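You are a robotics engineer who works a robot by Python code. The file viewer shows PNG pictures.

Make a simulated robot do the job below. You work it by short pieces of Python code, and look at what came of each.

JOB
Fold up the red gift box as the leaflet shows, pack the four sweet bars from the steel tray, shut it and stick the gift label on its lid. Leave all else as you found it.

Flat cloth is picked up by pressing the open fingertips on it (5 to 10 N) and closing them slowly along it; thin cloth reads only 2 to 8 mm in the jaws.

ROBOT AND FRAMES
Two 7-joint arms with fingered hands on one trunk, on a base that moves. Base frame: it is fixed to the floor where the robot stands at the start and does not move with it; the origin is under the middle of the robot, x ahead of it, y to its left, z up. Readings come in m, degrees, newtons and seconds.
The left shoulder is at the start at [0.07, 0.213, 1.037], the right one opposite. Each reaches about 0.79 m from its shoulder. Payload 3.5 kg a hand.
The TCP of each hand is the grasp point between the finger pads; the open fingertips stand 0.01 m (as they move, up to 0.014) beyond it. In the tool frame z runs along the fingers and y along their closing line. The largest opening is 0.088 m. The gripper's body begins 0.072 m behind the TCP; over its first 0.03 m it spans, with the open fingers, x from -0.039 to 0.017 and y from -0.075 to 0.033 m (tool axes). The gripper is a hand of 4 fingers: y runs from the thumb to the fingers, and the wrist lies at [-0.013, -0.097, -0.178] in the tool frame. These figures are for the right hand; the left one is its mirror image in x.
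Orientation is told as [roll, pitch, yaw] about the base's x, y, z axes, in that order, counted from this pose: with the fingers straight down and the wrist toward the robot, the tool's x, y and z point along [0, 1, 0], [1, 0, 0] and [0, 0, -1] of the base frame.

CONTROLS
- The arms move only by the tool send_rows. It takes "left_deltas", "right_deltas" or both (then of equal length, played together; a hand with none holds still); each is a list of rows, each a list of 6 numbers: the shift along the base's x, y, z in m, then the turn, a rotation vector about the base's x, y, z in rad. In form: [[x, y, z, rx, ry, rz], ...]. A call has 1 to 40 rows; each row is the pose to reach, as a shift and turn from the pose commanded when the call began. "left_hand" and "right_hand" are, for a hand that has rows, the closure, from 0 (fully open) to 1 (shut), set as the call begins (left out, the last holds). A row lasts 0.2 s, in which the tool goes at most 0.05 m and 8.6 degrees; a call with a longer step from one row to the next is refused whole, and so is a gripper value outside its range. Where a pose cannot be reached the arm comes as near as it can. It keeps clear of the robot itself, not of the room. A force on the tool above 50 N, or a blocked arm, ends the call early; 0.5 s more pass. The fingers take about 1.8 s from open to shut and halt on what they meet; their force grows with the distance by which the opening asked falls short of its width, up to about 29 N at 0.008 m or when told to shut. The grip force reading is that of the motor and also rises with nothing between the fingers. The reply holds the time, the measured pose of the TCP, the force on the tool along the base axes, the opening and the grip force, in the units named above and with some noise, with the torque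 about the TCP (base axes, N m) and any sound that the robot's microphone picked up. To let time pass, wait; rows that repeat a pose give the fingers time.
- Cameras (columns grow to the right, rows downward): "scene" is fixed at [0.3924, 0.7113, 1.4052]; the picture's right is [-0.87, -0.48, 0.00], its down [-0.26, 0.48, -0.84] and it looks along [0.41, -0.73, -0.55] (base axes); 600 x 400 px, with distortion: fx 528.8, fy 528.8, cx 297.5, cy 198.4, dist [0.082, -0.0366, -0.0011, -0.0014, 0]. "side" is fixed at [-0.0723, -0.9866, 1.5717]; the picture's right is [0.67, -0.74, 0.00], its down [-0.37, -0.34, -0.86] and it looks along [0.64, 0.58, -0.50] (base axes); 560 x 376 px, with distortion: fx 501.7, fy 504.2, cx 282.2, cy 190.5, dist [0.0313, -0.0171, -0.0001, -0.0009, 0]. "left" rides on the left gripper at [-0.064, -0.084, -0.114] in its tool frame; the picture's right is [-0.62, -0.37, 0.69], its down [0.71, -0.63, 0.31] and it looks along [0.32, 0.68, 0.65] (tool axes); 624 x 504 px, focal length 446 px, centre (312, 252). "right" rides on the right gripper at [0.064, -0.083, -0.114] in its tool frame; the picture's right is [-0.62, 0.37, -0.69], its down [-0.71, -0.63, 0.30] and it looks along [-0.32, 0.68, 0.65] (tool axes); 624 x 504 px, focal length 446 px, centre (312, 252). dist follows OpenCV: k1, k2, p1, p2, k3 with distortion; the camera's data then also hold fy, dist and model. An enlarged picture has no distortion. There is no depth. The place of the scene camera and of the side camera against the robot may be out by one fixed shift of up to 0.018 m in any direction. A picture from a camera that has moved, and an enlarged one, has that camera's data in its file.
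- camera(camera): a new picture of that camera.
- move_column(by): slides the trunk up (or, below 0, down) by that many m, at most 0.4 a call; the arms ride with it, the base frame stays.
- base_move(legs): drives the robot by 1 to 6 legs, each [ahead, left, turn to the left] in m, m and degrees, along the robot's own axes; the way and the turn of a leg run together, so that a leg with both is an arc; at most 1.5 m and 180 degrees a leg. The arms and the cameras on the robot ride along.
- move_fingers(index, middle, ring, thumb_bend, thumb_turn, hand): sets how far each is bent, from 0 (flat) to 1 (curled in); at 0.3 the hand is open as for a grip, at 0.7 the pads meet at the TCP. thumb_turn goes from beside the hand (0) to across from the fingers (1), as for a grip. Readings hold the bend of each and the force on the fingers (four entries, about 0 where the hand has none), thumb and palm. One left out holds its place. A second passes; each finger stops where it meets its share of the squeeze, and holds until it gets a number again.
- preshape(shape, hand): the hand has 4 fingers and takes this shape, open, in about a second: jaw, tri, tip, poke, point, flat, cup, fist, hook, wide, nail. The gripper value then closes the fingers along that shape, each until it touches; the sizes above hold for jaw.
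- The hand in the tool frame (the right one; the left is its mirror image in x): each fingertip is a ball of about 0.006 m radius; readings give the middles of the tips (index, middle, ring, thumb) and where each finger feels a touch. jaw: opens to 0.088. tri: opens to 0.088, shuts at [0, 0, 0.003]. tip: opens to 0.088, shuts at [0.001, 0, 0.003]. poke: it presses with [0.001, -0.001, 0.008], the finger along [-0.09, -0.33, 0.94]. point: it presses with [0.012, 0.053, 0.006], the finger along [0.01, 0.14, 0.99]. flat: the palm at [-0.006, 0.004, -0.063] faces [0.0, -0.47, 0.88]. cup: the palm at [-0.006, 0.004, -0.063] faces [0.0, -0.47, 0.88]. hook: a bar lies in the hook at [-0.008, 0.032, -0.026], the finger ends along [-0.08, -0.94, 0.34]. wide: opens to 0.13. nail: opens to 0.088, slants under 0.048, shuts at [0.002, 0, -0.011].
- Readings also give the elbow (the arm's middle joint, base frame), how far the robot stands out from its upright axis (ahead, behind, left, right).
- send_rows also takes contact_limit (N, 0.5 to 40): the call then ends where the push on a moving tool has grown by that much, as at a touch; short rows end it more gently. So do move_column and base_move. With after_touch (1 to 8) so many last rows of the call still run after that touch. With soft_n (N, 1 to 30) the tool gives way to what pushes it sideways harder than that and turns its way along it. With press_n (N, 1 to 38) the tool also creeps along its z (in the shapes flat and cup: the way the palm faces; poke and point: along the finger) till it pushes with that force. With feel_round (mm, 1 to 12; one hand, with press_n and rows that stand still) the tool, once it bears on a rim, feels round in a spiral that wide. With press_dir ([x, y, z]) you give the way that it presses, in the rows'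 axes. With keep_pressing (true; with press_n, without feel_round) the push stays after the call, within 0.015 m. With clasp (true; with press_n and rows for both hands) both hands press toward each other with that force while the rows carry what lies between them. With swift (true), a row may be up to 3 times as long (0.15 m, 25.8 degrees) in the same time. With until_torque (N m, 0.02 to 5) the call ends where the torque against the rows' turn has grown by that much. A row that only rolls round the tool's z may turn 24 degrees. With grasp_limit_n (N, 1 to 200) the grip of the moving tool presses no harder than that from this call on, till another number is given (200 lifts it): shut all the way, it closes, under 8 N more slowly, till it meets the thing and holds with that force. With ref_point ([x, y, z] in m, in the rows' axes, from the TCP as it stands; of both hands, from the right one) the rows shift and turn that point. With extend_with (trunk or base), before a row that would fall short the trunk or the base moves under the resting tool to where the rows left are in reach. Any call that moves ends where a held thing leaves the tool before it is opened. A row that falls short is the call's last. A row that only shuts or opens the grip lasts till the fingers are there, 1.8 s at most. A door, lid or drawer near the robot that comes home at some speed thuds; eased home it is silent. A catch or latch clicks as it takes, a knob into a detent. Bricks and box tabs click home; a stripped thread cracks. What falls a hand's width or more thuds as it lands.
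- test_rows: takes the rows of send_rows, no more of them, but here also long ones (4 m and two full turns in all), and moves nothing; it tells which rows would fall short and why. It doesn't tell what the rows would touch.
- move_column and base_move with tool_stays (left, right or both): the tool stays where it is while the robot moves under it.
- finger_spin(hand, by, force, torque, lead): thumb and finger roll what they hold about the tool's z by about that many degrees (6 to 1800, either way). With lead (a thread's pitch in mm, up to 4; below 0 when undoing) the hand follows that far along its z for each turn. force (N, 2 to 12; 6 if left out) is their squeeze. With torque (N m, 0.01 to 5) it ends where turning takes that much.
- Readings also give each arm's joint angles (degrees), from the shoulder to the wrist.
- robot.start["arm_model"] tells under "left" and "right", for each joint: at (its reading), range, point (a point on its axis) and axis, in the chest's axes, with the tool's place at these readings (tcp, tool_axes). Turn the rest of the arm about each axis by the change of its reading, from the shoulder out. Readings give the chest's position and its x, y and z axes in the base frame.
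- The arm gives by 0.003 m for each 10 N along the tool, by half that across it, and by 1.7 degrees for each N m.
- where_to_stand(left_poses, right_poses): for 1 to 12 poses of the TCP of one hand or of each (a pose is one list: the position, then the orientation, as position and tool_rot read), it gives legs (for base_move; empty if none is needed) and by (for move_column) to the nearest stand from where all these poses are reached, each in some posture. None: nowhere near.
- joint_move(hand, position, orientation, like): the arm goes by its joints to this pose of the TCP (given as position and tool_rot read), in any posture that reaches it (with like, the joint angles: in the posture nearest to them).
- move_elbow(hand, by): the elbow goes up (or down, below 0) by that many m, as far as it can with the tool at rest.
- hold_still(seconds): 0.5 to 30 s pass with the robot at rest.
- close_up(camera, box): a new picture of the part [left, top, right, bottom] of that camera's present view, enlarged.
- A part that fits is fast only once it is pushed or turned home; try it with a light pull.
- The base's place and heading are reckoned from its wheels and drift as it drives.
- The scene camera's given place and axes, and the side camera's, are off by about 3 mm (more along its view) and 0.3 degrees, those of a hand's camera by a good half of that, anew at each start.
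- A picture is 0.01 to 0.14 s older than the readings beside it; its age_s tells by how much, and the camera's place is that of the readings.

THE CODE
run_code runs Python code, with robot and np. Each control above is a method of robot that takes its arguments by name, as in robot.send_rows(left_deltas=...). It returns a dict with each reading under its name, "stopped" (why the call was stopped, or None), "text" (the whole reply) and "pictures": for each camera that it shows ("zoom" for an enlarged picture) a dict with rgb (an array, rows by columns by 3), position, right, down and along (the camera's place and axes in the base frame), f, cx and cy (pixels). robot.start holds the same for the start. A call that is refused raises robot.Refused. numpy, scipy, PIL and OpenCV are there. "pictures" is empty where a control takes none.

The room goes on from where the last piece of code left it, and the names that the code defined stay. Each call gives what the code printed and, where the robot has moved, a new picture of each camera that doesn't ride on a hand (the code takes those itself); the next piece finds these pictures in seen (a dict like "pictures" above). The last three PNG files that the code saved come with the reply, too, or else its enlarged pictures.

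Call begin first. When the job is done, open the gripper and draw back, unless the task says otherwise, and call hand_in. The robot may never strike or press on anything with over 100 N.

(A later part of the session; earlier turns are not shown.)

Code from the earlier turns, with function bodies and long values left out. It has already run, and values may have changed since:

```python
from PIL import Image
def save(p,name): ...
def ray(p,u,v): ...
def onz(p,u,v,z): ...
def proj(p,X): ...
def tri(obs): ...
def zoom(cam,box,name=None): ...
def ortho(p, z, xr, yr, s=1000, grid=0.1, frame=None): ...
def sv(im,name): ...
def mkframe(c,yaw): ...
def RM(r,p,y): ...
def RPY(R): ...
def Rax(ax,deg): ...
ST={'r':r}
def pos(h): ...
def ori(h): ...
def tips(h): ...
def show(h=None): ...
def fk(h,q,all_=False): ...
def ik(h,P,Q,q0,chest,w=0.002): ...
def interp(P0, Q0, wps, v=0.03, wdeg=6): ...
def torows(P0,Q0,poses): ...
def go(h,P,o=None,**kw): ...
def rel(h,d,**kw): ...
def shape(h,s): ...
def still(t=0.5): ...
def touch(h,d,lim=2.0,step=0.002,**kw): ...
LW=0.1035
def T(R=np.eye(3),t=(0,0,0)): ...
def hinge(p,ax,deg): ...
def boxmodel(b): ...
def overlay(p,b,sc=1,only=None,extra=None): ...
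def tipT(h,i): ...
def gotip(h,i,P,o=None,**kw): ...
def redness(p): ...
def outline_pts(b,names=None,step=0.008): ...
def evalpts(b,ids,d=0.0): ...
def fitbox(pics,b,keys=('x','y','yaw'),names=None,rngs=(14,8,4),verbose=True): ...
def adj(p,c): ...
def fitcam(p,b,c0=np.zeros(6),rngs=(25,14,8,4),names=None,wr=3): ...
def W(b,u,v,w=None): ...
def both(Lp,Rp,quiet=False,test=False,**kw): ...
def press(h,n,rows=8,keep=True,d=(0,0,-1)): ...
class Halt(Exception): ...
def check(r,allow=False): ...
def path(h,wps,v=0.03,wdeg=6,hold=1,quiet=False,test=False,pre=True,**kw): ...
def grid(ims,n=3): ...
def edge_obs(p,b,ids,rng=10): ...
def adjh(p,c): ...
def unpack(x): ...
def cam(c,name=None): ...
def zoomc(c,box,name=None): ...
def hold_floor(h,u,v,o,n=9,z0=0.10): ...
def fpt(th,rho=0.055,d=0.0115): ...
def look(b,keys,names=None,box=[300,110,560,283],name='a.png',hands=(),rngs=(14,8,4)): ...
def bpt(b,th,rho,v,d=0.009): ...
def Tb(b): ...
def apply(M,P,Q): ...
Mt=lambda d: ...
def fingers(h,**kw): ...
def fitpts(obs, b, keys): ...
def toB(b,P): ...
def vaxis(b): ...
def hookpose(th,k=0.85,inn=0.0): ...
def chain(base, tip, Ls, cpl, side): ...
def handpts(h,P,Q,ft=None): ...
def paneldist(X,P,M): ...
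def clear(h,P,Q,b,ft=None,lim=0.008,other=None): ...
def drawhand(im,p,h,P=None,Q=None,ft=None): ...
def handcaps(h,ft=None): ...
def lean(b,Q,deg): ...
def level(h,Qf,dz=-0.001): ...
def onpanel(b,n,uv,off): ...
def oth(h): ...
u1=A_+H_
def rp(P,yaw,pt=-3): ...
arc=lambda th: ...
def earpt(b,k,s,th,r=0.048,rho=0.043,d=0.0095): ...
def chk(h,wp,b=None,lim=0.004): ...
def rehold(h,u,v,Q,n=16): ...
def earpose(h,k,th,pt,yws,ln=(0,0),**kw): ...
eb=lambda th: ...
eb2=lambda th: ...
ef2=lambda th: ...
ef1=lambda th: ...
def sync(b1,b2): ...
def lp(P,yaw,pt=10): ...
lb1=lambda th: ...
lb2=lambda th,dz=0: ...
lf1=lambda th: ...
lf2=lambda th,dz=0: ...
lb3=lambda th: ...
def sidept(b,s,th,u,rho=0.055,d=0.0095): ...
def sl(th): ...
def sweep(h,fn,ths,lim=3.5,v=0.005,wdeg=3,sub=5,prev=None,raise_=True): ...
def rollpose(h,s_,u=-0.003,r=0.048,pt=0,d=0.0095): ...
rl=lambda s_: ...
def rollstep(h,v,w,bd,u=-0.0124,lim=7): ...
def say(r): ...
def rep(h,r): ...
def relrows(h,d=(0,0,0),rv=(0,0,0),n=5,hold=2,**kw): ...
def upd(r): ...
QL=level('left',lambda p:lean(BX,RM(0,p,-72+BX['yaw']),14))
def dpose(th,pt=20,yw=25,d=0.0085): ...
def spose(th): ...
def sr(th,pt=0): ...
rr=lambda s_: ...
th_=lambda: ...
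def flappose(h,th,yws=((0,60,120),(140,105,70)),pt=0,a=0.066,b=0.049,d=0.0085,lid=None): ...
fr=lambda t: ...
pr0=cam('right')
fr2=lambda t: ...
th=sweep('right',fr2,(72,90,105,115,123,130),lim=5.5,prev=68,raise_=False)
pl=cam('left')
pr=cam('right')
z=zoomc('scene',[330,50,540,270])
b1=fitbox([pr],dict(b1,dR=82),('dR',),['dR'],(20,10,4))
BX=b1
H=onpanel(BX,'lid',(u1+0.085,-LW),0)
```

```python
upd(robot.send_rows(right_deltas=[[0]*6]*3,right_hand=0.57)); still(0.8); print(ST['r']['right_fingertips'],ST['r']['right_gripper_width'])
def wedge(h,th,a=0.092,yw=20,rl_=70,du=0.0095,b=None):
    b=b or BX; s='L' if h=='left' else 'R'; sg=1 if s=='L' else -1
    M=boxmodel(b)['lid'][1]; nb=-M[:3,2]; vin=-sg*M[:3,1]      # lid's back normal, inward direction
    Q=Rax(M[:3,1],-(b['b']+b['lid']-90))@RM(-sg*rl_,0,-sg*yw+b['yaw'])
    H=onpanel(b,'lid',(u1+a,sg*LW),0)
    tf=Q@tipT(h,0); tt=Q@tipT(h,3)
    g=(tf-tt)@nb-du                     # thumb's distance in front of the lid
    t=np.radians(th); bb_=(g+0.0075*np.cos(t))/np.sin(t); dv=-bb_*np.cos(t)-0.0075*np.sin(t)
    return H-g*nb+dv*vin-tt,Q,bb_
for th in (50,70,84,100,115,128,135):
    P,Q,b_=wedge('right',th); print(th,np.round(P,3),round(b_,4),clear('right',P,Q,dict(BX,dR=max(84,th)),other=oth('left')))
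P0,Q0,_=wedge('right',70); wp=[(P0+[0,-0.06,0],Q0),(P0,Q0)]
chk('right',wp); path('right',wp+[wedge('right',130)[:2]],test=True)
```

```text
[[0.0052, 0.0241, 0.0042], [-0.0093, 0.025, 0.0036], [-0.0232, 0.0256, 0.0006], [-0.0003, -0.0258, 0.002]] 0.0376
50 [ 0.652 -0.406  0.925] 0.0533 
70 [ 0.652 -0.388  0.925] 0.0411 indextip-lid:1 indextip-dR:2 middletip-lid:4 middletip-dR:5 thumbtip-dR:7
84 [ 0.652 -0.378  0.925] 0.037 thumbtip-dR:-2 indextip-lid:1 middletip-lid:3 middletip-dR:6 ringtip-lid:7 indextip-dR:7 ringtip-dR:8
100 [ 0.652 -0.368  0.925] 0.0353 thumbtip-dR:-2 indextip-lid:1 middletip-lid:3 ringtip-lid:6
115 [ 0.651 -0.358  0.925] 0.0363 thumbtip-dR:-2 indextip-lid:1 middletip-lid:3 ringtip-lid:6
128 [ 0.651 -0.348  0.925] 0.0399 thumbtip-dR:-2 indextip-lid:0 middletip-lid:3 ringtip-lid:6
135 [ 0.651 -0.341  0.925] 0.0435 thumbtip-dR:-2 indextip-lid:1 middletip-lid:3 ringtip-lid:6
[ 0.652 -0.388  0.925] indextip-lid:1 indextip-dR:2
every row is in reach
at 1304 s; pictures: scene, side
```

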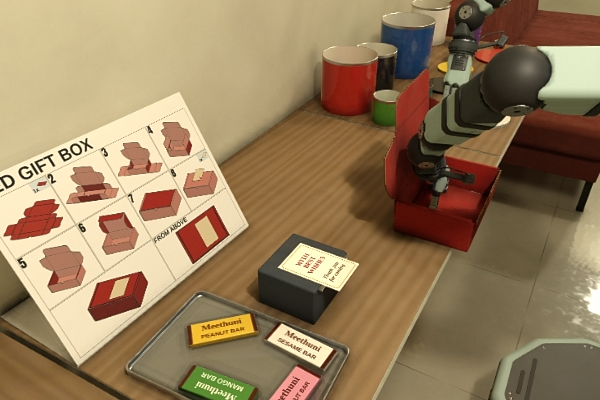

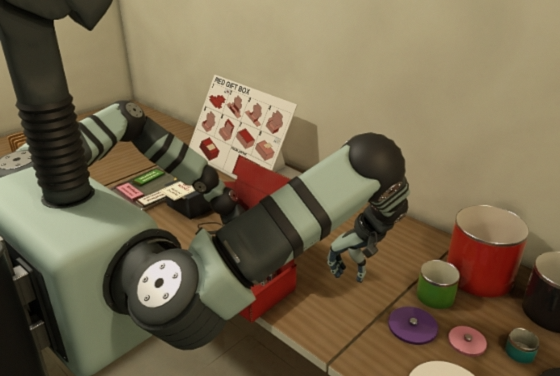

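```python
wr=lambda t: wedge('right',t,du=0.0115)[:2]
P0,Q0=wr(62); wp=[(P0+[0,-0.06,0],Q0),(P0,Q0)]
r=path('right',wp,v=0.015,wdeg=5,contact_limit=3); print(ST['r']['right_elbow'])
pr=cam('right'); sv(overlay(pr,BX),'a.png')
```

```text
right p [0.6533, -0.3932, 0.9231] rot [72.5, 6.9, 20.7] F [0.3, 0.6, -0.4] w 0.0376 ff [0.0, 0.1, 0.0, 0.0, 0.0, 0.1] q [78, 44, 75, 88, 1, -26, -24]
right joints allow a turn about the tool's z of: [120.0, -60.0]
[0.4242, -0.7617, 1.0968]
at 1313 s; pictures: scene, side, a.png
```

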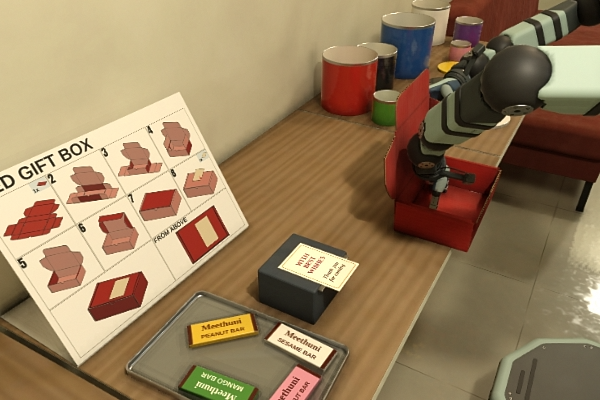

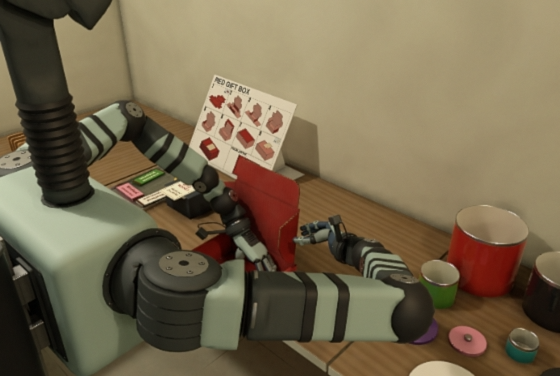

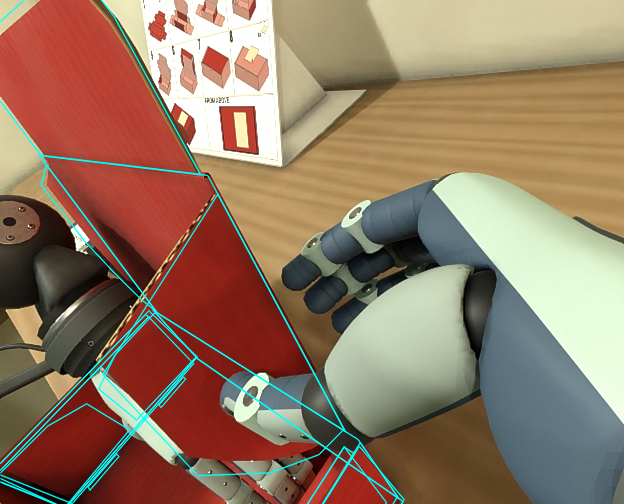

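```python
b0=fitbox([pr],BX,('lid','dR'),['lid','dR','t'],(10,6,3))
th=sweep('right',wr,(76,90,104,116,126),lim=6,prev=62,raise_=False)
pr1=cam('right'); b1=fitbox([pr1],dict(BX,dR=124,lid=-6),('lid','dR'),['lid','dR','t'],(16,8,4)); print(ST['r']['right_finger forces'])
path('right',[wr(100),wr(62)],v=0.006,quiet=True,pre=False)
pr=cam('right'); b2=fitbox([pr],dict(BX,dR=89),('lid','dR'),['lid','dR','t'],(10,6,3))
sv(np.hstack([overlay(pr1,b1,only=['lid','dR','t']),overlay(pr,b2,only=['lid','dR','t','oR','iR'])]),'a.png')
```

```text
fit {'lid': -5.1646, 'dR': 89.5175} n [24] med 0.59
76:0.0 90:0.1 104:0.9 116:1.4 126:1.7
fit {'lid': -2.9867, 'dR': 121.5605} n [21] med 0.4
[0.1, 0.0, 0.0, 0.1, 1.7, 0.1]
fit {'lid': -3.7876, 'dR': 96.0181} n [27] med 0.27
at 1323 s; pictures: scene, side, a.png
```

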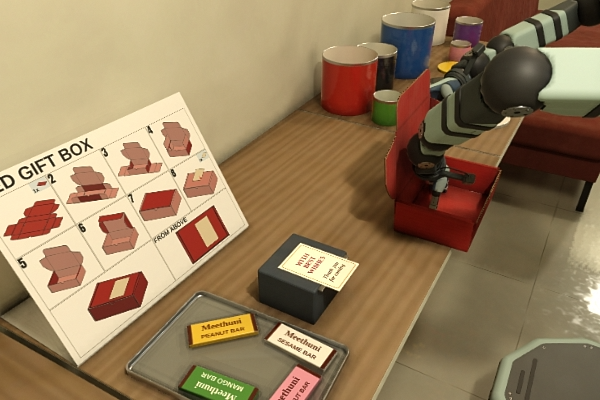

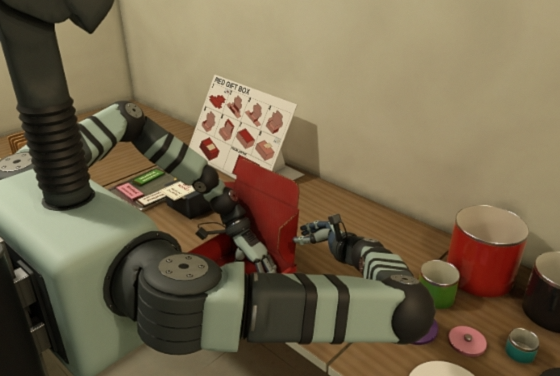

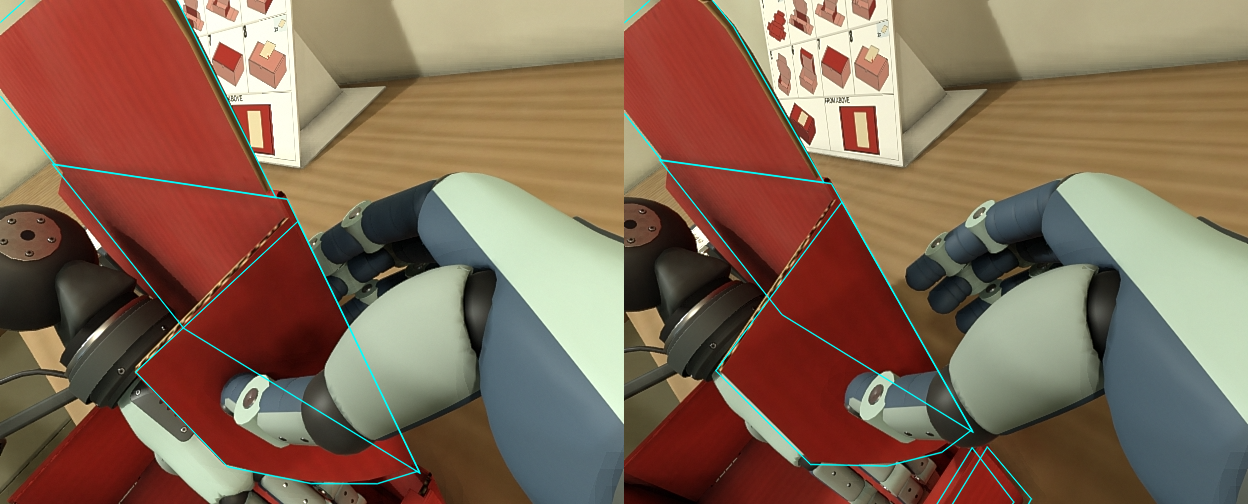

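```python
BX=dict(BX,dR=95,lid=-4)
wp=[(pos('right')+[0,-0.06,0],None),(W(BX,-0.03,-0.24,0.14),RM(10,0,60))]
chk('right',wp,lim=0.006); path('right',wp,v=0.02,wdeg=6,contact_limit=4)
t=tips('left'); mid=(t[1]+t[3])/2
rel('left',(0,0,0.016),v=0.005,quiet=True)
wp=[(W(BX,0.0,0.0,0.03),QL),(W(BX,-0.025,0.01,0.13),QL)]
chk('left',wp,lim=0.006); path('left',wp,v=0.015,wdeg=4,contact_limit=3)
for dy in np.linspace(0,0.2,8):
    print(round(dy,3),'R',clear('right',pos('right')+[0,dy,0],ori('right'),BX,lim=0.02),'| L',clear('left',pos('left')+[0,dy,0],ori('left'),BX,lim=0.02))
```

```text
right p [0.5432, -0.5104, 0.8997] rot [9.8, -0.2, 59.9] F [0.7, 0.5, -0.1] w 0.0356 ff [0.0, 0.0, 0.0, 0.1, 0.0, 0.0] q [112, 57, 53, 119, 31, -10, -84]
right joints allow a turn about the tool's z of: [280.0, -150.0]
left p [0.5474, -0.2607, 0.8908] rot [13.2, -1.0, -72.0] F [0.9, -0.4, 0.3] w 0.085 ff [0.0, 0.1, 0.1, 0.0, 0.0, 0.0] q [118, 44, 41, 129, 18, 14, -96]
left joints allow a turn about the tool's z of: [120.0, -40.0]
0.0 R  | L 
0.029 R  | L 
0.057 R  | L 
0.086 R  | L 
0.114 R ring-dR:3 ringtip-dR:9 middle-dR:16 | L 
0.143 R palm-dR:9 ring-dR:12 ringtip-dR:19 | L 
0.171 R  | L 
0.2 R  | L
at 1340 s; pictures: scene, side
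```

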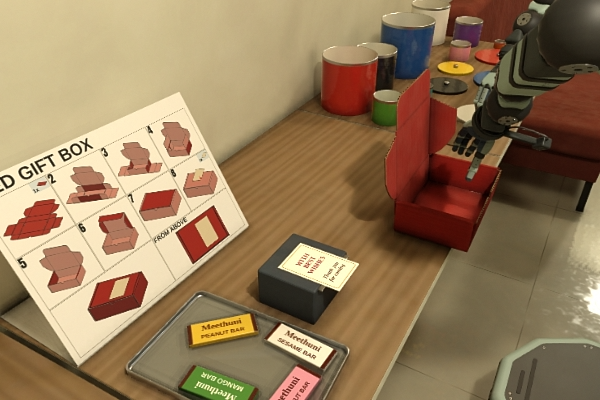

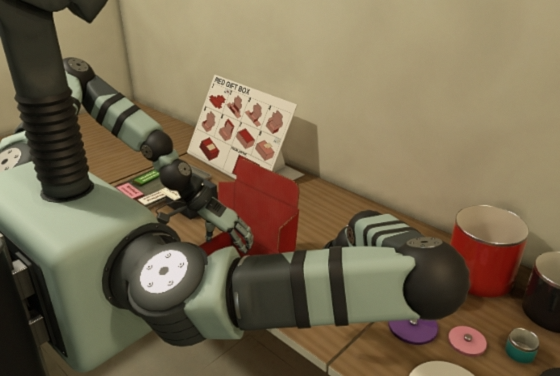

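```python
r=upd(robot.move_elbow(hand='right',by=0.15)); print(r['right_elbow'],r['right_joint angles'])
QR=level('right',lambda p:lean(BX,RM(0,p,80+BX['yaw']),10))
go('right',W(BX,-0.04,-0.22,0.125),QR,v=0.02)
print(ST['r']['right_elbow'])
ok=True
for dy in np.linspace(0,0.2,12):
    c=clear('right',pos('right')+[0,dy,0],ori('right'),BX,lim=0.015)
    if c: ok=False; print(dy,c)
if ok:
    r=upd(robot.base_move(legs=[[0,0.2,0]])); print(r['stopped'],r['robot x, y, heading']); show()
    pl=cam('left'); pr=cam('right'); z=zoomc('scene',[330,50,540,270])
    sv(overlay(z,BX),'a.png'); sv(np.hstack([overlay(pl,BX),overlay(pr,BX)]),'b.png')
```

```text
[0.4222, -0.6469, 1.3365] [134.1, 13.0, -7.9, 119.3, -35.6, -9.5, -64.4]
right p [0.5335, -0.4917, 0.884] rot [-9.7, -0.6, 80.3] F [-0.7, 0.8, -0.2] w 0.0356 ff [0.0, 0.0, 0.0, 0.0, 0.0, 0.0] q [133, 8, -7, 126, -38, 2, -93]
right joints allow a turn about the tool's z of: [50.0, -90.0]
[0.4297, -0.6205, 1.3365]
None [0.1314, -0.1617, -0.0]
left p [0.5471, -0.0588, 0.8896] rot [13.2, -0.8, -71.8] F [-0.4, -0.4, -0.7] w 0.085 ff [0.0, 0.1, 0.0, 0.1, 0.1, 0.1] q [118, 44, 42, 130, 18, 14, -95]
right p [0.5334, -0.2906, 0.8841] rot [-9.5, -0.5, 80.6] F [0.0, -0.1, 1.0] w 0.0356 ff [0.0, 0.1, 0.0, 0.1, 0.1, 0.0] q [133, 8, -7, 126, -38, 2, -93]
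at 1346 s; pictures: scene, side, a.png, b.png
```

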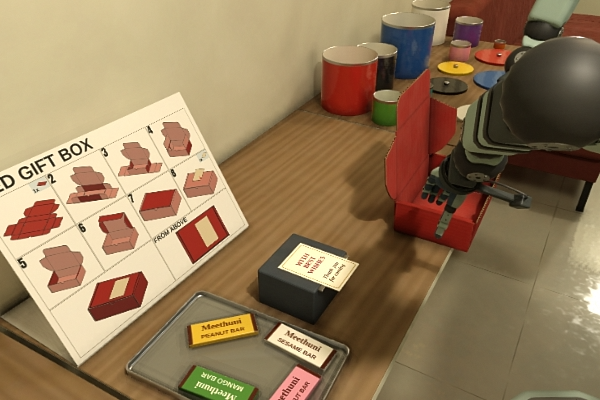

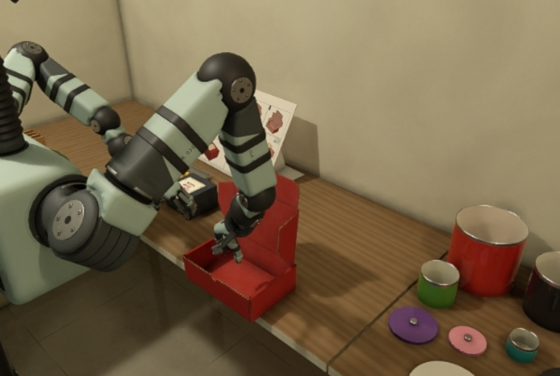

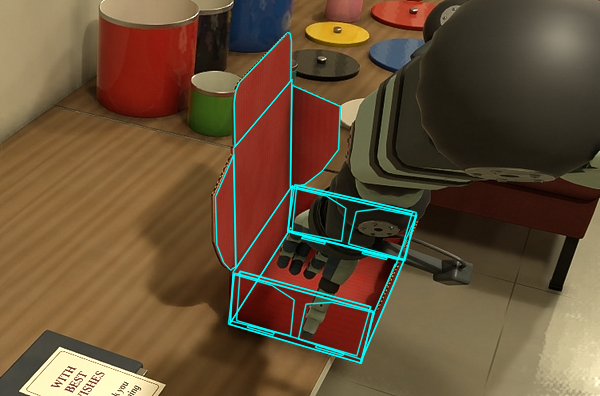

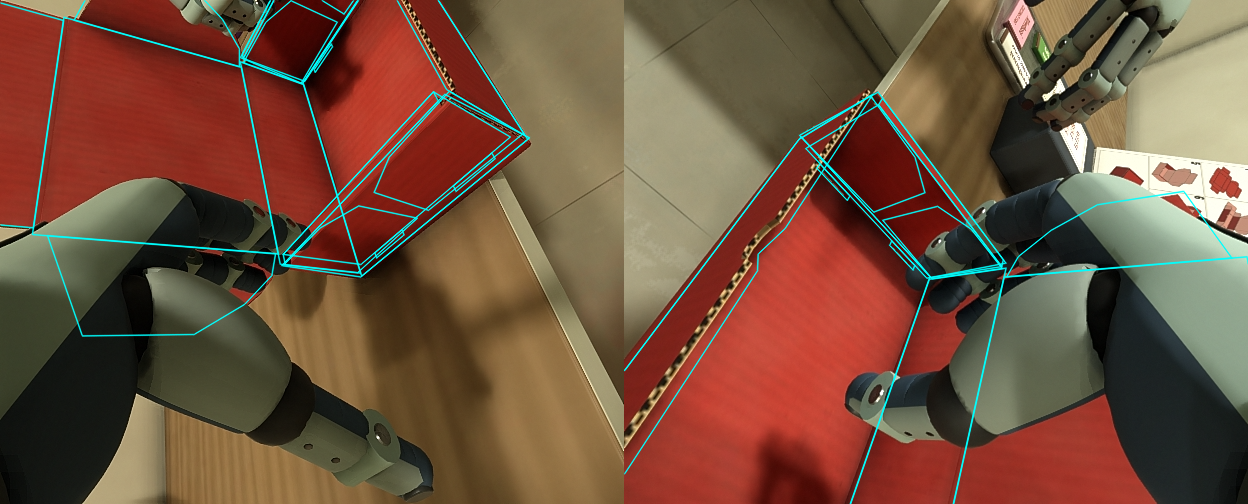

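```python
bh=fitbox([pr,pl],BX,('x','y','yaw'),['floor','oL','iL','f','b','lid'],(10,6,3))
bs=fitbox([z],BX,('x','y','yaw'),['floor','oL','oR','lid','f','dR'],(10,6,3))
sv(np.hstack([overlay(pl,bh),overlay(pr,bh)]),'b.png')
upd(robot.send_rows(right_deltas=[[0]*6]*5,right_hand=0.2)); still(0.8); print(ST['r']['right_fingertips'])
for ln in (6,0,-4,-7):
    Q=level('right',lambda p:lean(bh,RM(0,p,85+bh['yaw']),ln))
    print(ln,' '.join(s for s in clear('right',W(bh,0.022,0.036,0.0125),Q,dict(bh,lid=2),lim=0.02).split() if not any(k in s for k in('floor','table'))))
    print('   flap100',' '.join(s for s in clear('right',W(bh,0.022,0.036,0.0125),Q,dict(bh,lid=2,dL=118),lim=0.02).split() if 'dL' in s))
```

```text
fit {'x': 0.5703, 'y': -0.2672, 'yaw': -0.5657} n [54, 64] med 0.4
fit {'x': 0.5729, 'y': -0.27, 'yaw': 0.004} n [76] med 0.45
[[0.005, 0.0413, 0.0036], [-0.0095, 0.041, 0.0032], [-0.0229, 0.042, 0.0001], [-0.0001, -0.0423, 0.003]]
6 wrist-dR:-5 middle-iL:9 middletip-iL:13 ring-iL:14 index-iL:15 ringtip-iL:15 middle-ebL:15 indextip-iL:16 middle-oL:18 middletip-ebL:19 ring-b:20 ringtip-b:20
   flap100 
0 wrist-dR:-9 middle-iL:9 middletip-iL:13 ring-iL:14 index-iL:15 wrist-lid:15 ringtip-iL:15 flange-lid:15 middle-ebL:16 indextip-iL:16 palm-b:17 palm-lid:17 wrist-t:17 ring-b:18 middle-oL:18 middletip-ebL:19 ringtip-b:19
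   flap100 
-4 wrist-dR:-12 wrist-lid:3 wrist-t:3 flange-lid:7 middle-iL:9 middletip-iL:13 palm-b:13 palm-lid:13 ring-iL:14 index-iL:15 ringtip-iL:15 middle-ebL:16 indextip-iL:16 ring-b:16 ringtip-b:18 middle-oL:18 ring-lid:19 middletip-ebL:19
   flap100 
-7 wrist-dR:-14 wrist-t:-8 wrist-lid:-8 flange-lid:0 middle-iL:9 palm-b:10 palm-lid:11 middletip-iL:13 ring-b:14 ring-iL:14 index-iL:15 ringtip-iL:15 middle-ebL:16 indextip-iL:16 ring-lid:17 ringtip-b:18 middle-oL:18 middletip-ebL:19
   flap100
at 1349 s; pictures: scene, side, b.png
```

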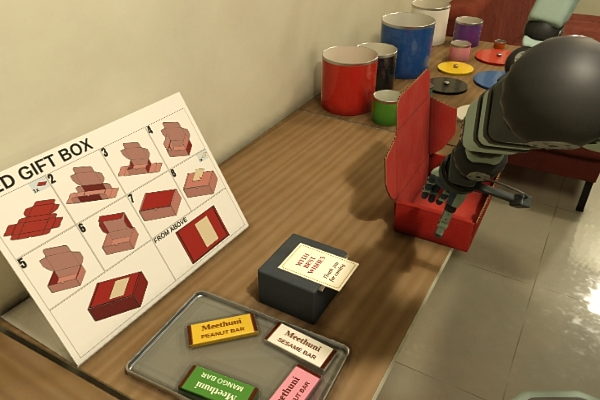

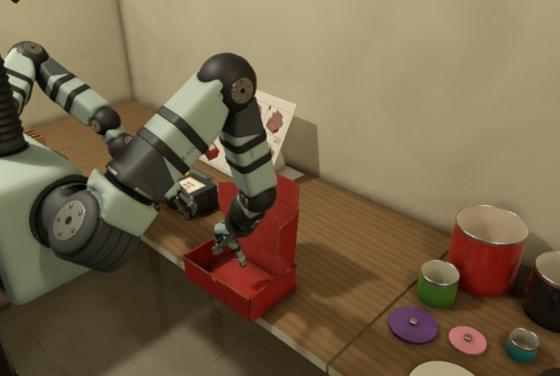

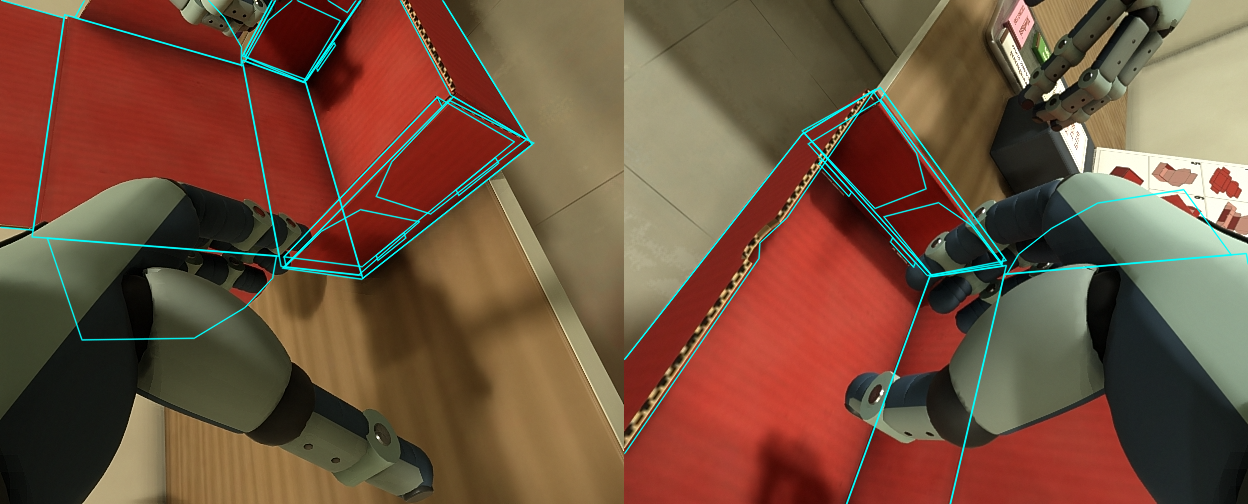

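```python
sync(bh,bs); BX=dict(bh,yaw=-0.4)
Q10=level('right',lambda p:lean(BX,RM(0,p,85+BX['yaw']),12))
wp=[(W(BX,-0.03,0.036,0.125),Q10),(W(BX,0.005,0.038,0.06),Q10),(W(BX,0.021,0.040,0.024),Q10)]
chk('right',wp,lim=0.005)
r=path('right',wp,v=0.012,wdeg=4,contact_limit=2.5); assert not r['stopped']
touch('right',(0,0,-0.018),2.5,step=0.001); press('right',14); print(ST['r']['right_elbow'])
zd=zoomc('side',[180,160,330,310]); z=zoomc('scene',[370,60,520,210]); pl=cam('left')
sv(np.hstack([overlay(zd,BX,only=['dR','lid']),np.array(Image.fromarray(overlay(z,BX,only=['dR','lid'])).resize((570,376)))]),'a.png'); sv(overlay(pl,BX,only=['dR','lid']),'b.png')
```

```text
[ 0.592 -0.227  0.784] middle-iL:5
right p [0.5902, -0.2255, 0.7814] rot [-11.9, -0.8, 84.3] F [-0.7, -0.1, -0.5] w 0.0725 ff [0.0, 0.0, 0.0, 0.0, 0.0, 0.1] q [110, 0, 2, 102, -34, 7, -87]
right joints allow a turn about the tool's z of: [70.0, -90.0]
right p [0.5915, -0.2243, 0.7732] rot [-12.0, -0.5, 84.4] F [-1.1, -0.7, 2.3] w 0.0716 ff [2.6, 0.0, 0.1, 0.0, 0.0, 0.0] q [108, -1, 2, 100, -34, 7, -87]
STOPPED stopped in row 8 (right hand): the held thing left the tool; the commanded pose is now the measured one
right joints allow a turn about the tool's z of: [70.0, -90.0] | stopped in row 8 (right hand): the held thing left the tool; the commanded pose is now the measured one
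[0.4868, -0.3737, 1.2202]
Traceback (most recent call last):
  File "code157", line 8, in <module>
    sv(np.hstack([overlay(zd,BX,only=['dR','lid']),np.array(Image.fromarray(overlay(z,BX,only=['dR','lid'])).resize((570,376)))]),'a.png'); sv(overlay(pl,BX,only=['dR','lid']),'b.png')
       ~~~~~~~~~^^^^^^^^^^^^^^^^^^^^^^^^^^^^^^^^^^^^^^^^^^^^^^^^^^^^^^^^^^^^^^^^^^^^^^^^^^^^^^^^^^^^^^^^^^^^^^^^^^^^^^^^^^^^^^^^^
ValueError: all the input array dimensions except for the concatenation axis must match exactly, but along dimension 0, the array at index 0 has size 375 and the array at index 1 has size 376
at 1361 s; pictures: scene, side, 1365_zoom.png, 1366_zoom.png
```

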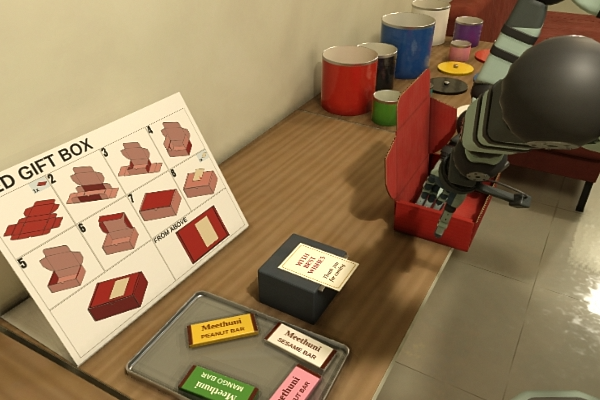

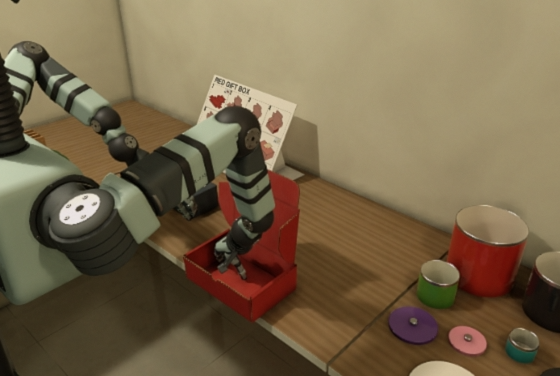

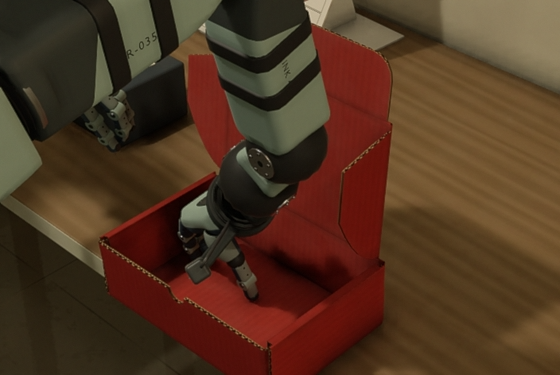

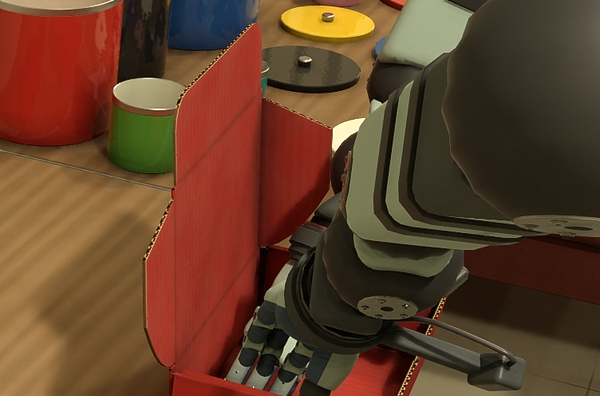

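```python
r=press('right',14)
if r['stopped']: r=press('right',14)
t=tips('right'); ax=t[0]-t[3]; ax[2]=0; ax/=np.linalg.norm(ax); print(ax)
mid=(t[0]+t[3])/2
r=relrows('right',(0,0,0),ax*12,n=12,ref_point=(mid-pos('right')).tolist(),press_n=16,press_dir=[0,0,-1],keep_pressing=True); show('right')
zd=zoomc('side',[180,160,330,310]); z=zoomc('scene',[370,60,520,210]); pl=cam('left')
sv(overlay(zd,BX,only=['dR','lid']),'a.png'); sv(overlay(z,BX,only=['dR','lid']),'c.png'); sv(overlay(pl,BX,only=['dR','lid']),'b.png')
print(clear('right',pos('right'),ori('right'),BX,lim=0.02))
```

```text
right p [0.5915, -0.2242, 0.7729] rot [-12.1, -1.0, 84.2] F [-1.4, -4.3, 14.8] w 0.0691 ff [10.2, 0.0, 0.0, 0.1, 4.5, 0.1] q [108, 0, 2, 100, -35, 7, -87]
right joints allow a turn about the tool's z of: [70.0, -90.0]
[0.0392 0.9992 0.    ]
right p [0.5929, -0.2235, 0.7715] rot [-0.7, -0.7, 84.5] F [-0.3, -1.5, 17.1] w 0.0679 ff [0.0, 14.0, 0.1, 0.1, 3.0, 0.1] q [106, 1, 4, 90, -34, -9, -78]
right joints allow a turn about the tool's z of: [140.0, -150.0]
wrist-dR:-7 thumbtip-floor:-2 middletip-floor:0 indextip-floor:1 thumbtip-table:1 middle-iL:1 middletip-table:3 ringtip-floor:3 indextip-table:3 middletip-iL:5 ringtip-table:6 ring-iL:7 index-iL:7 ringtip-iL:8 indextip-iL:8 middle-ebL:8 middle-floor:10 middle-oL:11 middletip-ebL:11 index-floor:12 middle-table:13 ring-ebL:13 index-ebL:14 middletip-oL:14 ringtip-ebL:14 indextip-ebL:15 index-table:15 ring-floor:15 ring-oL:16 index-oL:16 ringtip-oL:17 palm-b:17 indextip-oL:17 palm-lid:17 thumb-floor:17 ring-table:18 ring-b:18 ringtip-b:19
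at 1367 s; pictures: scene, side, a.png, c.png, b.png
```

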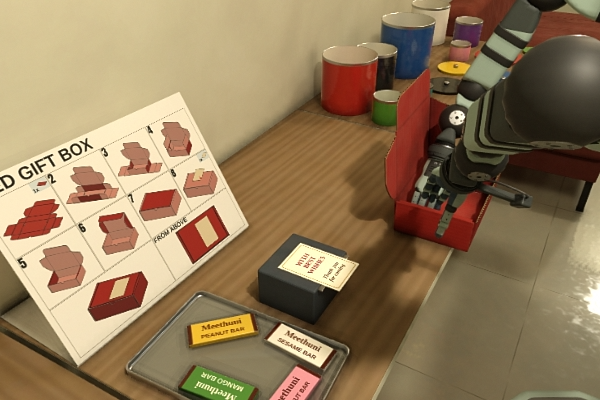

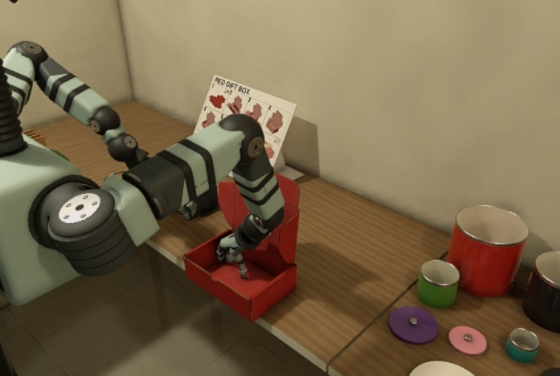

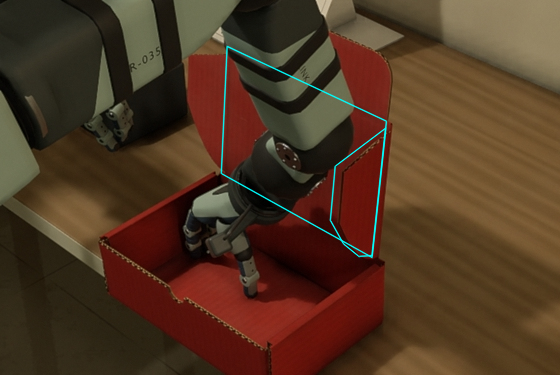

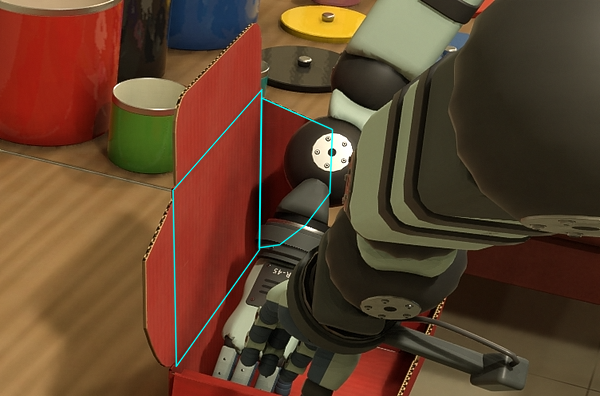

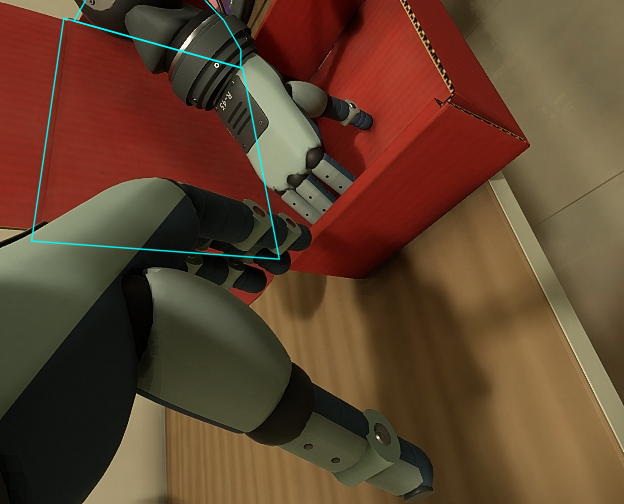

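```python
r=relrows('right',(0,0,0),(1.5,4,0),n=6,hold=4,ref_point=(tips('right')[1]-pos('right')).tolist(),press_n=17,press_dir=[0,0,-1],keep_pressing=True); show('right')
rel('left',(0,0.04,0.01),v=0.02,quiet=True)
fingers('left',index=0,middle=1,ring=1,thumb_bend=1,thumb_turn=1); still(1.5); print(tipT('left',0))
ywl=((0,60,130),(125,100,80))
fl=lambda t,lid=1: flappose('left',t,ywl,10,a=0.075,b=np.interp(t,[0,60,90,110,135],[0.043,0.038,0.034,0.036,0.042]),lid=lid)[:2]
Pa,Qa=fl(-15,-4)
wp=[(Pa+[-0.10,0.04,0.02],RM(0,10,-95)),(Pa+[-0.05,0.045,0.015],RM(0,10,-110)),(Pa+[0,0.04,0.005],Qa),(Pa,Qa)]
print(np.round([p for p,q in wp],3)); chk('left',wp,lim=0.006)
path('left',wp+[fl(t) for t in (0,30,60,90,125)],test=True)
for t in (0,60,90,120): print(t,clear('left',*fl(t),dict(BX,dL=t,lid=1),other=oth('right')))
N,X,Rr=handpts('left',*wp[2]); print('lowest near dispenser',[ (n,np.round(x,3)) for n,x in zip(N,X) if x[1]>0.02 and x[2]<0.92][:3])
```

```text
right p [0.5947, -0.2225, 0.7719] rot [3.2, -1.5, 84.5] F [0.0, -1.8, 16.3] w 0.0695 ff [0.0, 12.8, 0.0, 0.0, 4.1, 0.1] q [104, 2, 4, 86, -35, -14, -75]
right joints allow a turn about the tool's z of: [140.0, -170.0]
[-0.0094  0.0825 -0.0219]
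[[ 0.633 -0.022  0.918]
 [ 0.683 -0.017  0.913]
 [ 0.733 -0.022  0.903]
 [ 0.733 -0.062  0.898]]
[ 0.703 -0.019  0.909] indextip-dL:6
every row is in reach
0 indextip-dL:-1 index-dL:4
60 indextip-dL:-2 index-dL:8
90 indextip-dL:-2
120 indextip-dL:-2 index-dL:7
lowest near dispenser []
at 1373 s; pictures: scene, side
```

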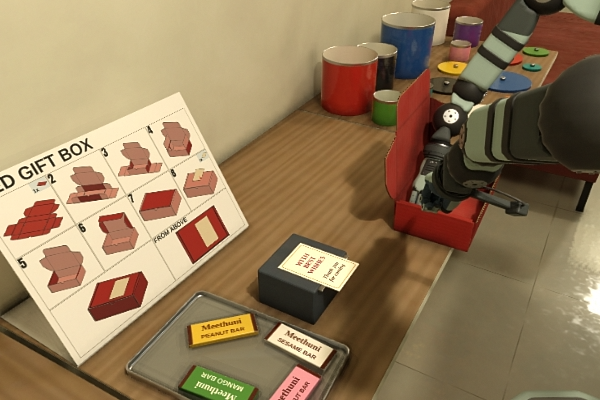

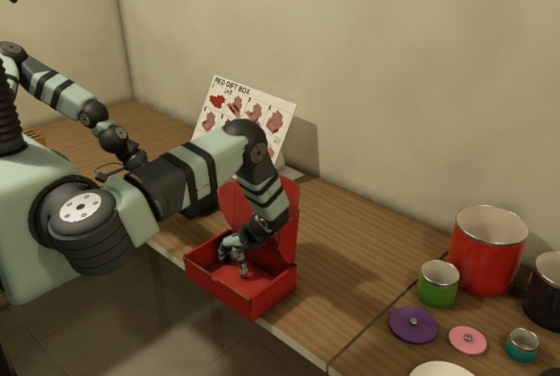

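```python
wp=[(Pa+[-0.10,0.046,0.02],RM(0,10,-95)),(Pa+[-0.05,0.052,0.015],RM(0,10,-110)),(Pa+[0,0.046,0.005],Qa),(Pa,Qa)]
r=path('left',wp,v=0.018,contact_limit=3); assert not r['stopped']
pl0=cam('left')
th=sweep('left',lambda t: fl(t,np.interp(t,[-15,10],[-4,2])),(0,12,24,36,48,60),lim=5,prev=-15,raise_=False)
pl=cam('left'); z=zoomc('scene',[330,50,540,270])
b1=fitbox([z],dict(BX,lid=2),('lid',),['lid','dR','t'],(10,6,3))
b1=fitbox([pl],dict(b1,dL=th-8),('dL',),['dL'],(20,10,4))
sv(np.hstack([overlay(pl0,BX,only=['dL','lid','oL']),overlay(pl,b1,only=['dL','lid','oL'])]),'a.png'); sv(overlay(z,b1),'b.png'); show()
```

```text
left p [0.7309, -0.0604, 0.8966] rot [0.2, 10.0, -124.9] F [0.1, -0.1, 0.7] w 0.0374 ff [0.0, 0.0, 0.1, 0.0, 0.1, 0.1] q [96, -2, 26, 28, 14, -82, -131]
left joints allow a turn about the tool's z of: [0.0, -190.0]
0:0.6 12:1.8 24:3.0 36:2.7 48:2.1 60:1.5
fit {'lid': 4.7354} n [7] med 0.6
fit {'dL': 45.2023} n [17] med 1.0
left p [0.6454, -0.0578, 0.9005] rot [0.1, 10.0, -99.9] F [0.4, 1.9, -0.3] w 0.0355 ff [1.5, 0.1, 0.0, 0.0, 0.0, 0.1] q [114, 22, 44, 83, 28, -40, -114]
right p [0.5944, -0.2228, 0.7731] rot [3.5, -1.4, 84.6] F [-0.1, -2.2, 16.9] w 0.0709 ff [0.0, 12.7, 0.0, 0.0, 4.5, 0.0] q [104, 2, 4, 86, -35, -15, -74]
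left joints allow a turn about the tool's z of: [100.0, -170.0]
at 1394 s; pictures: scene, side, a.png, b.png
```

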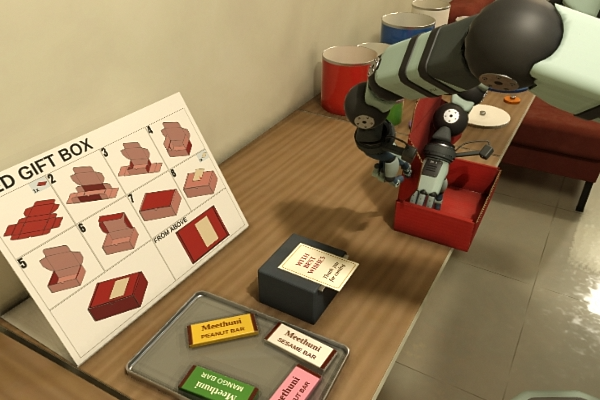

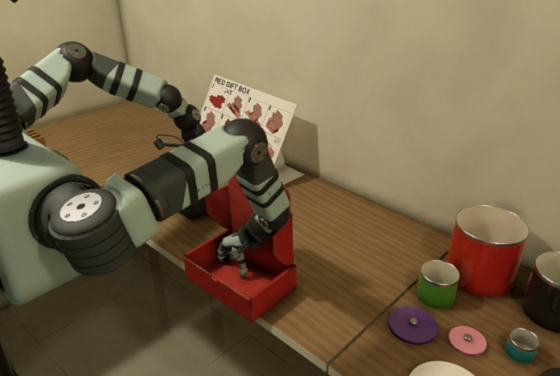

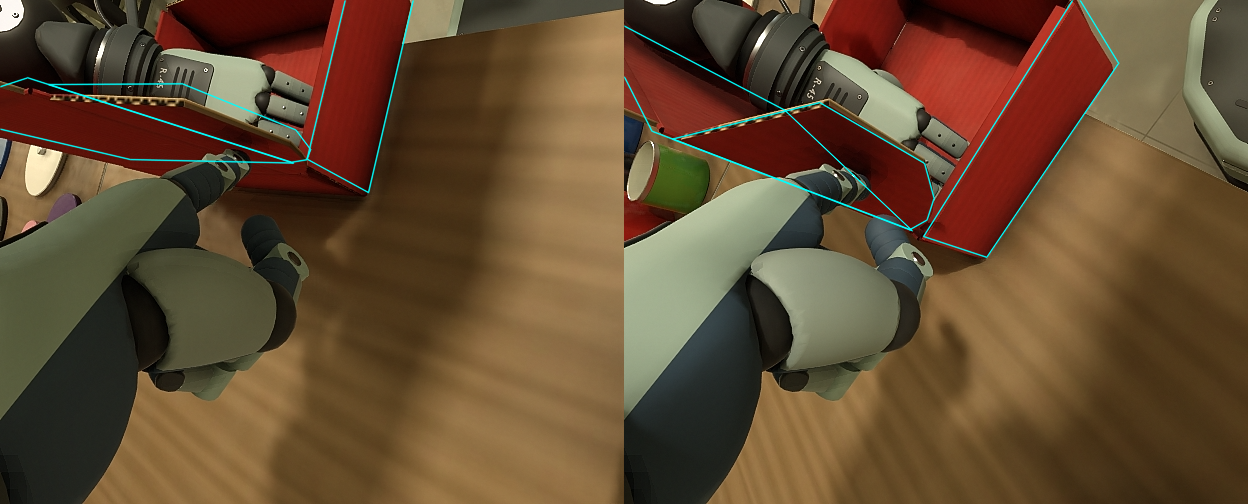

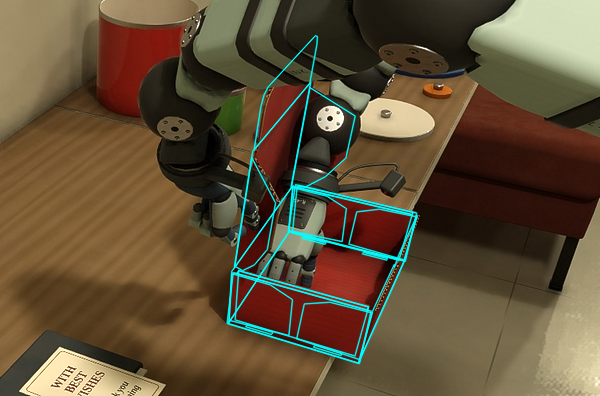

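```python
fl2=lambda t: fl(t,np.interp(t,[100,130],[3.5,-1]))
print(' '.join(s for s in clear('right',pos('right'),ori('right'),dict(BX,dL=122,lid=2),lim=0.02).split() if 'dL' in s))
th=sweep('left',fl2,(72,84,96,106,115,122),lim=5.5,prev=60,raise_=False)
pl=cam('left'); z=zoomc('scene',[330,50,540,270]); pr=cam('right')
b1=fitbox([pl,z],dict(BX,dL=th-8,lid=-1),('lid','dL'),['dL','lid','t'],(20,10,4))
sv(np.hstack([overlay(pl,b1,only=['dL','lid','oL']),overlay(pr,b1,only=['dL','lid','oL'])]),'a.png'); sv(overlay(z,b1),'b.png'); show()
```

```text
72:2.3 84:1.4 96:2.1 106:2.0 115:2.0 122:1.5
fit {'lid': 5.271, 'dL': 147.9696} n [6, 9] med 0.73
left p [0.6147, -0.0938, 0.9045] rot [0.1, 9.7, -82.3] F [-0.5, 1.5, 0.9] w 0.0372 ff [1.5, 0.1, 0.0, 0.0, 0.0, 0.0] q [114, 25, 50, 97, 30, -22, -93]
right p [0.5945, -0.2228, 0.7721] rot [3.4, -1.4, 84.3] F [0.2, -1.2, 17.6] w 0.0702 ff [0.1, 10.1, 0.1, 0.1, 7.2, 0.0] q [104, 2, 4, 86, -35, -15, -74]
left joints allow a turn about the tool's z of: [110.0, -130.0]
at 1402 s; pictures: scene, side, a.png, b.png
```

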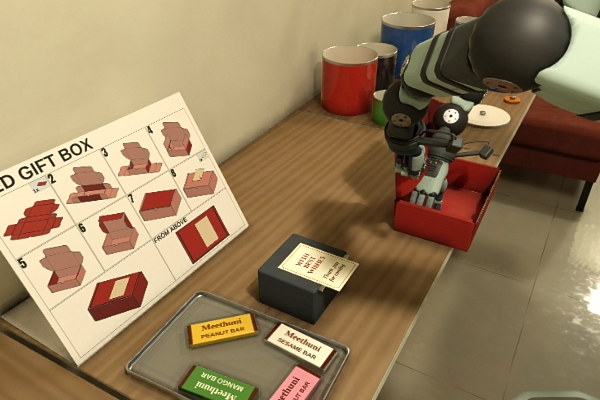

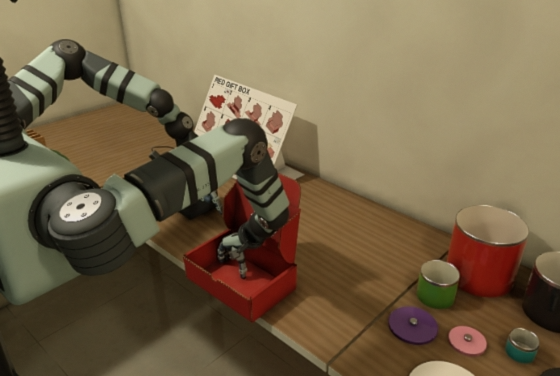

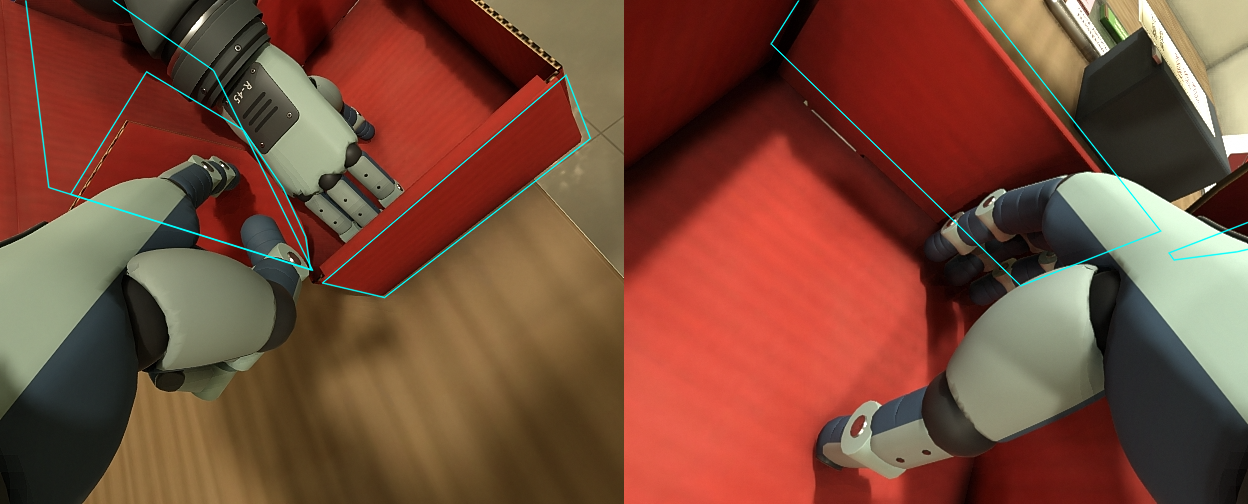

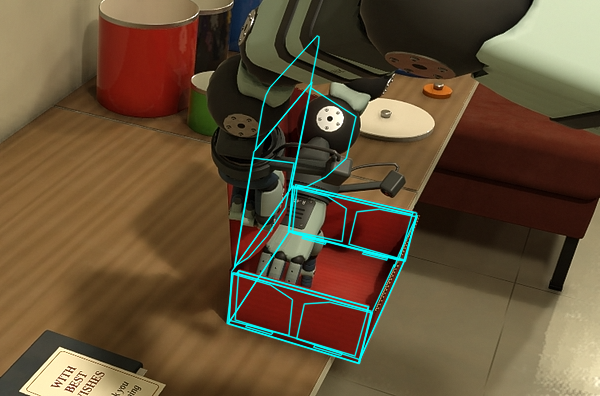

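```python
b1=fitpts([(pl,'dL',(u1+.117,LW+.0595),127,121)],dict(BX,dL=112,lid=-5),('lid','dL'))
path('left',[fl2(110),fl2(90),fl2(68)],v=0.008,quiet=True,pre=False)
rel('left',(0,0.06,0.0),v=0.02,quiet=True)
z=zoomc('scene',[330,50,540,270]); pl=cam('left')
shape('left','jaw'); upd(robot.send_rows(left_deltas=[[0]*6]*4,left_hand=0.55)); still(1.0); print(ST['r']['left_fingertips'],ST['r']['left_gripper_width'])
BX=dict(BX,dL=80,lid=-3)
wl=lambda t: wedge('left',t,du=0.0115,rl_=62)[:2]
P0,Q0=wl(55); wp=[(P0+[0,0.04,0.01],Q0),(P0,Q0)]
chk('left',wp); path('left',wp+[wl(125)],test=True)
N,X,Rr=handpts('left',*wp[0]); m=(X[:,1]>0.02); print(np.round(X[m][np.argmin((X[:,2]-Rr)[m])],3),(X[:,2]-Rr)[m].min())
sv(overlay(z,BX),'a.png'); sv(overlay(pl,BX,only=['dL','lid','oL']),'b.png')
```

```text
{'lid': -9.5847, 'dL': 107.3818} [ 0. -0.]
[[-0.0045, 0.0263, 0.0032], [0.0089, 0.0265, 0.0024], [0.0234, 0.0258, -0.0006], [0.0007, -0.0269, 0.0023]] 0.0402
every row is in reach
[0.642 0.037 0.962] 0.9514720288074588
at 1410 s; pictures: scene, side, a.png, b.png
```

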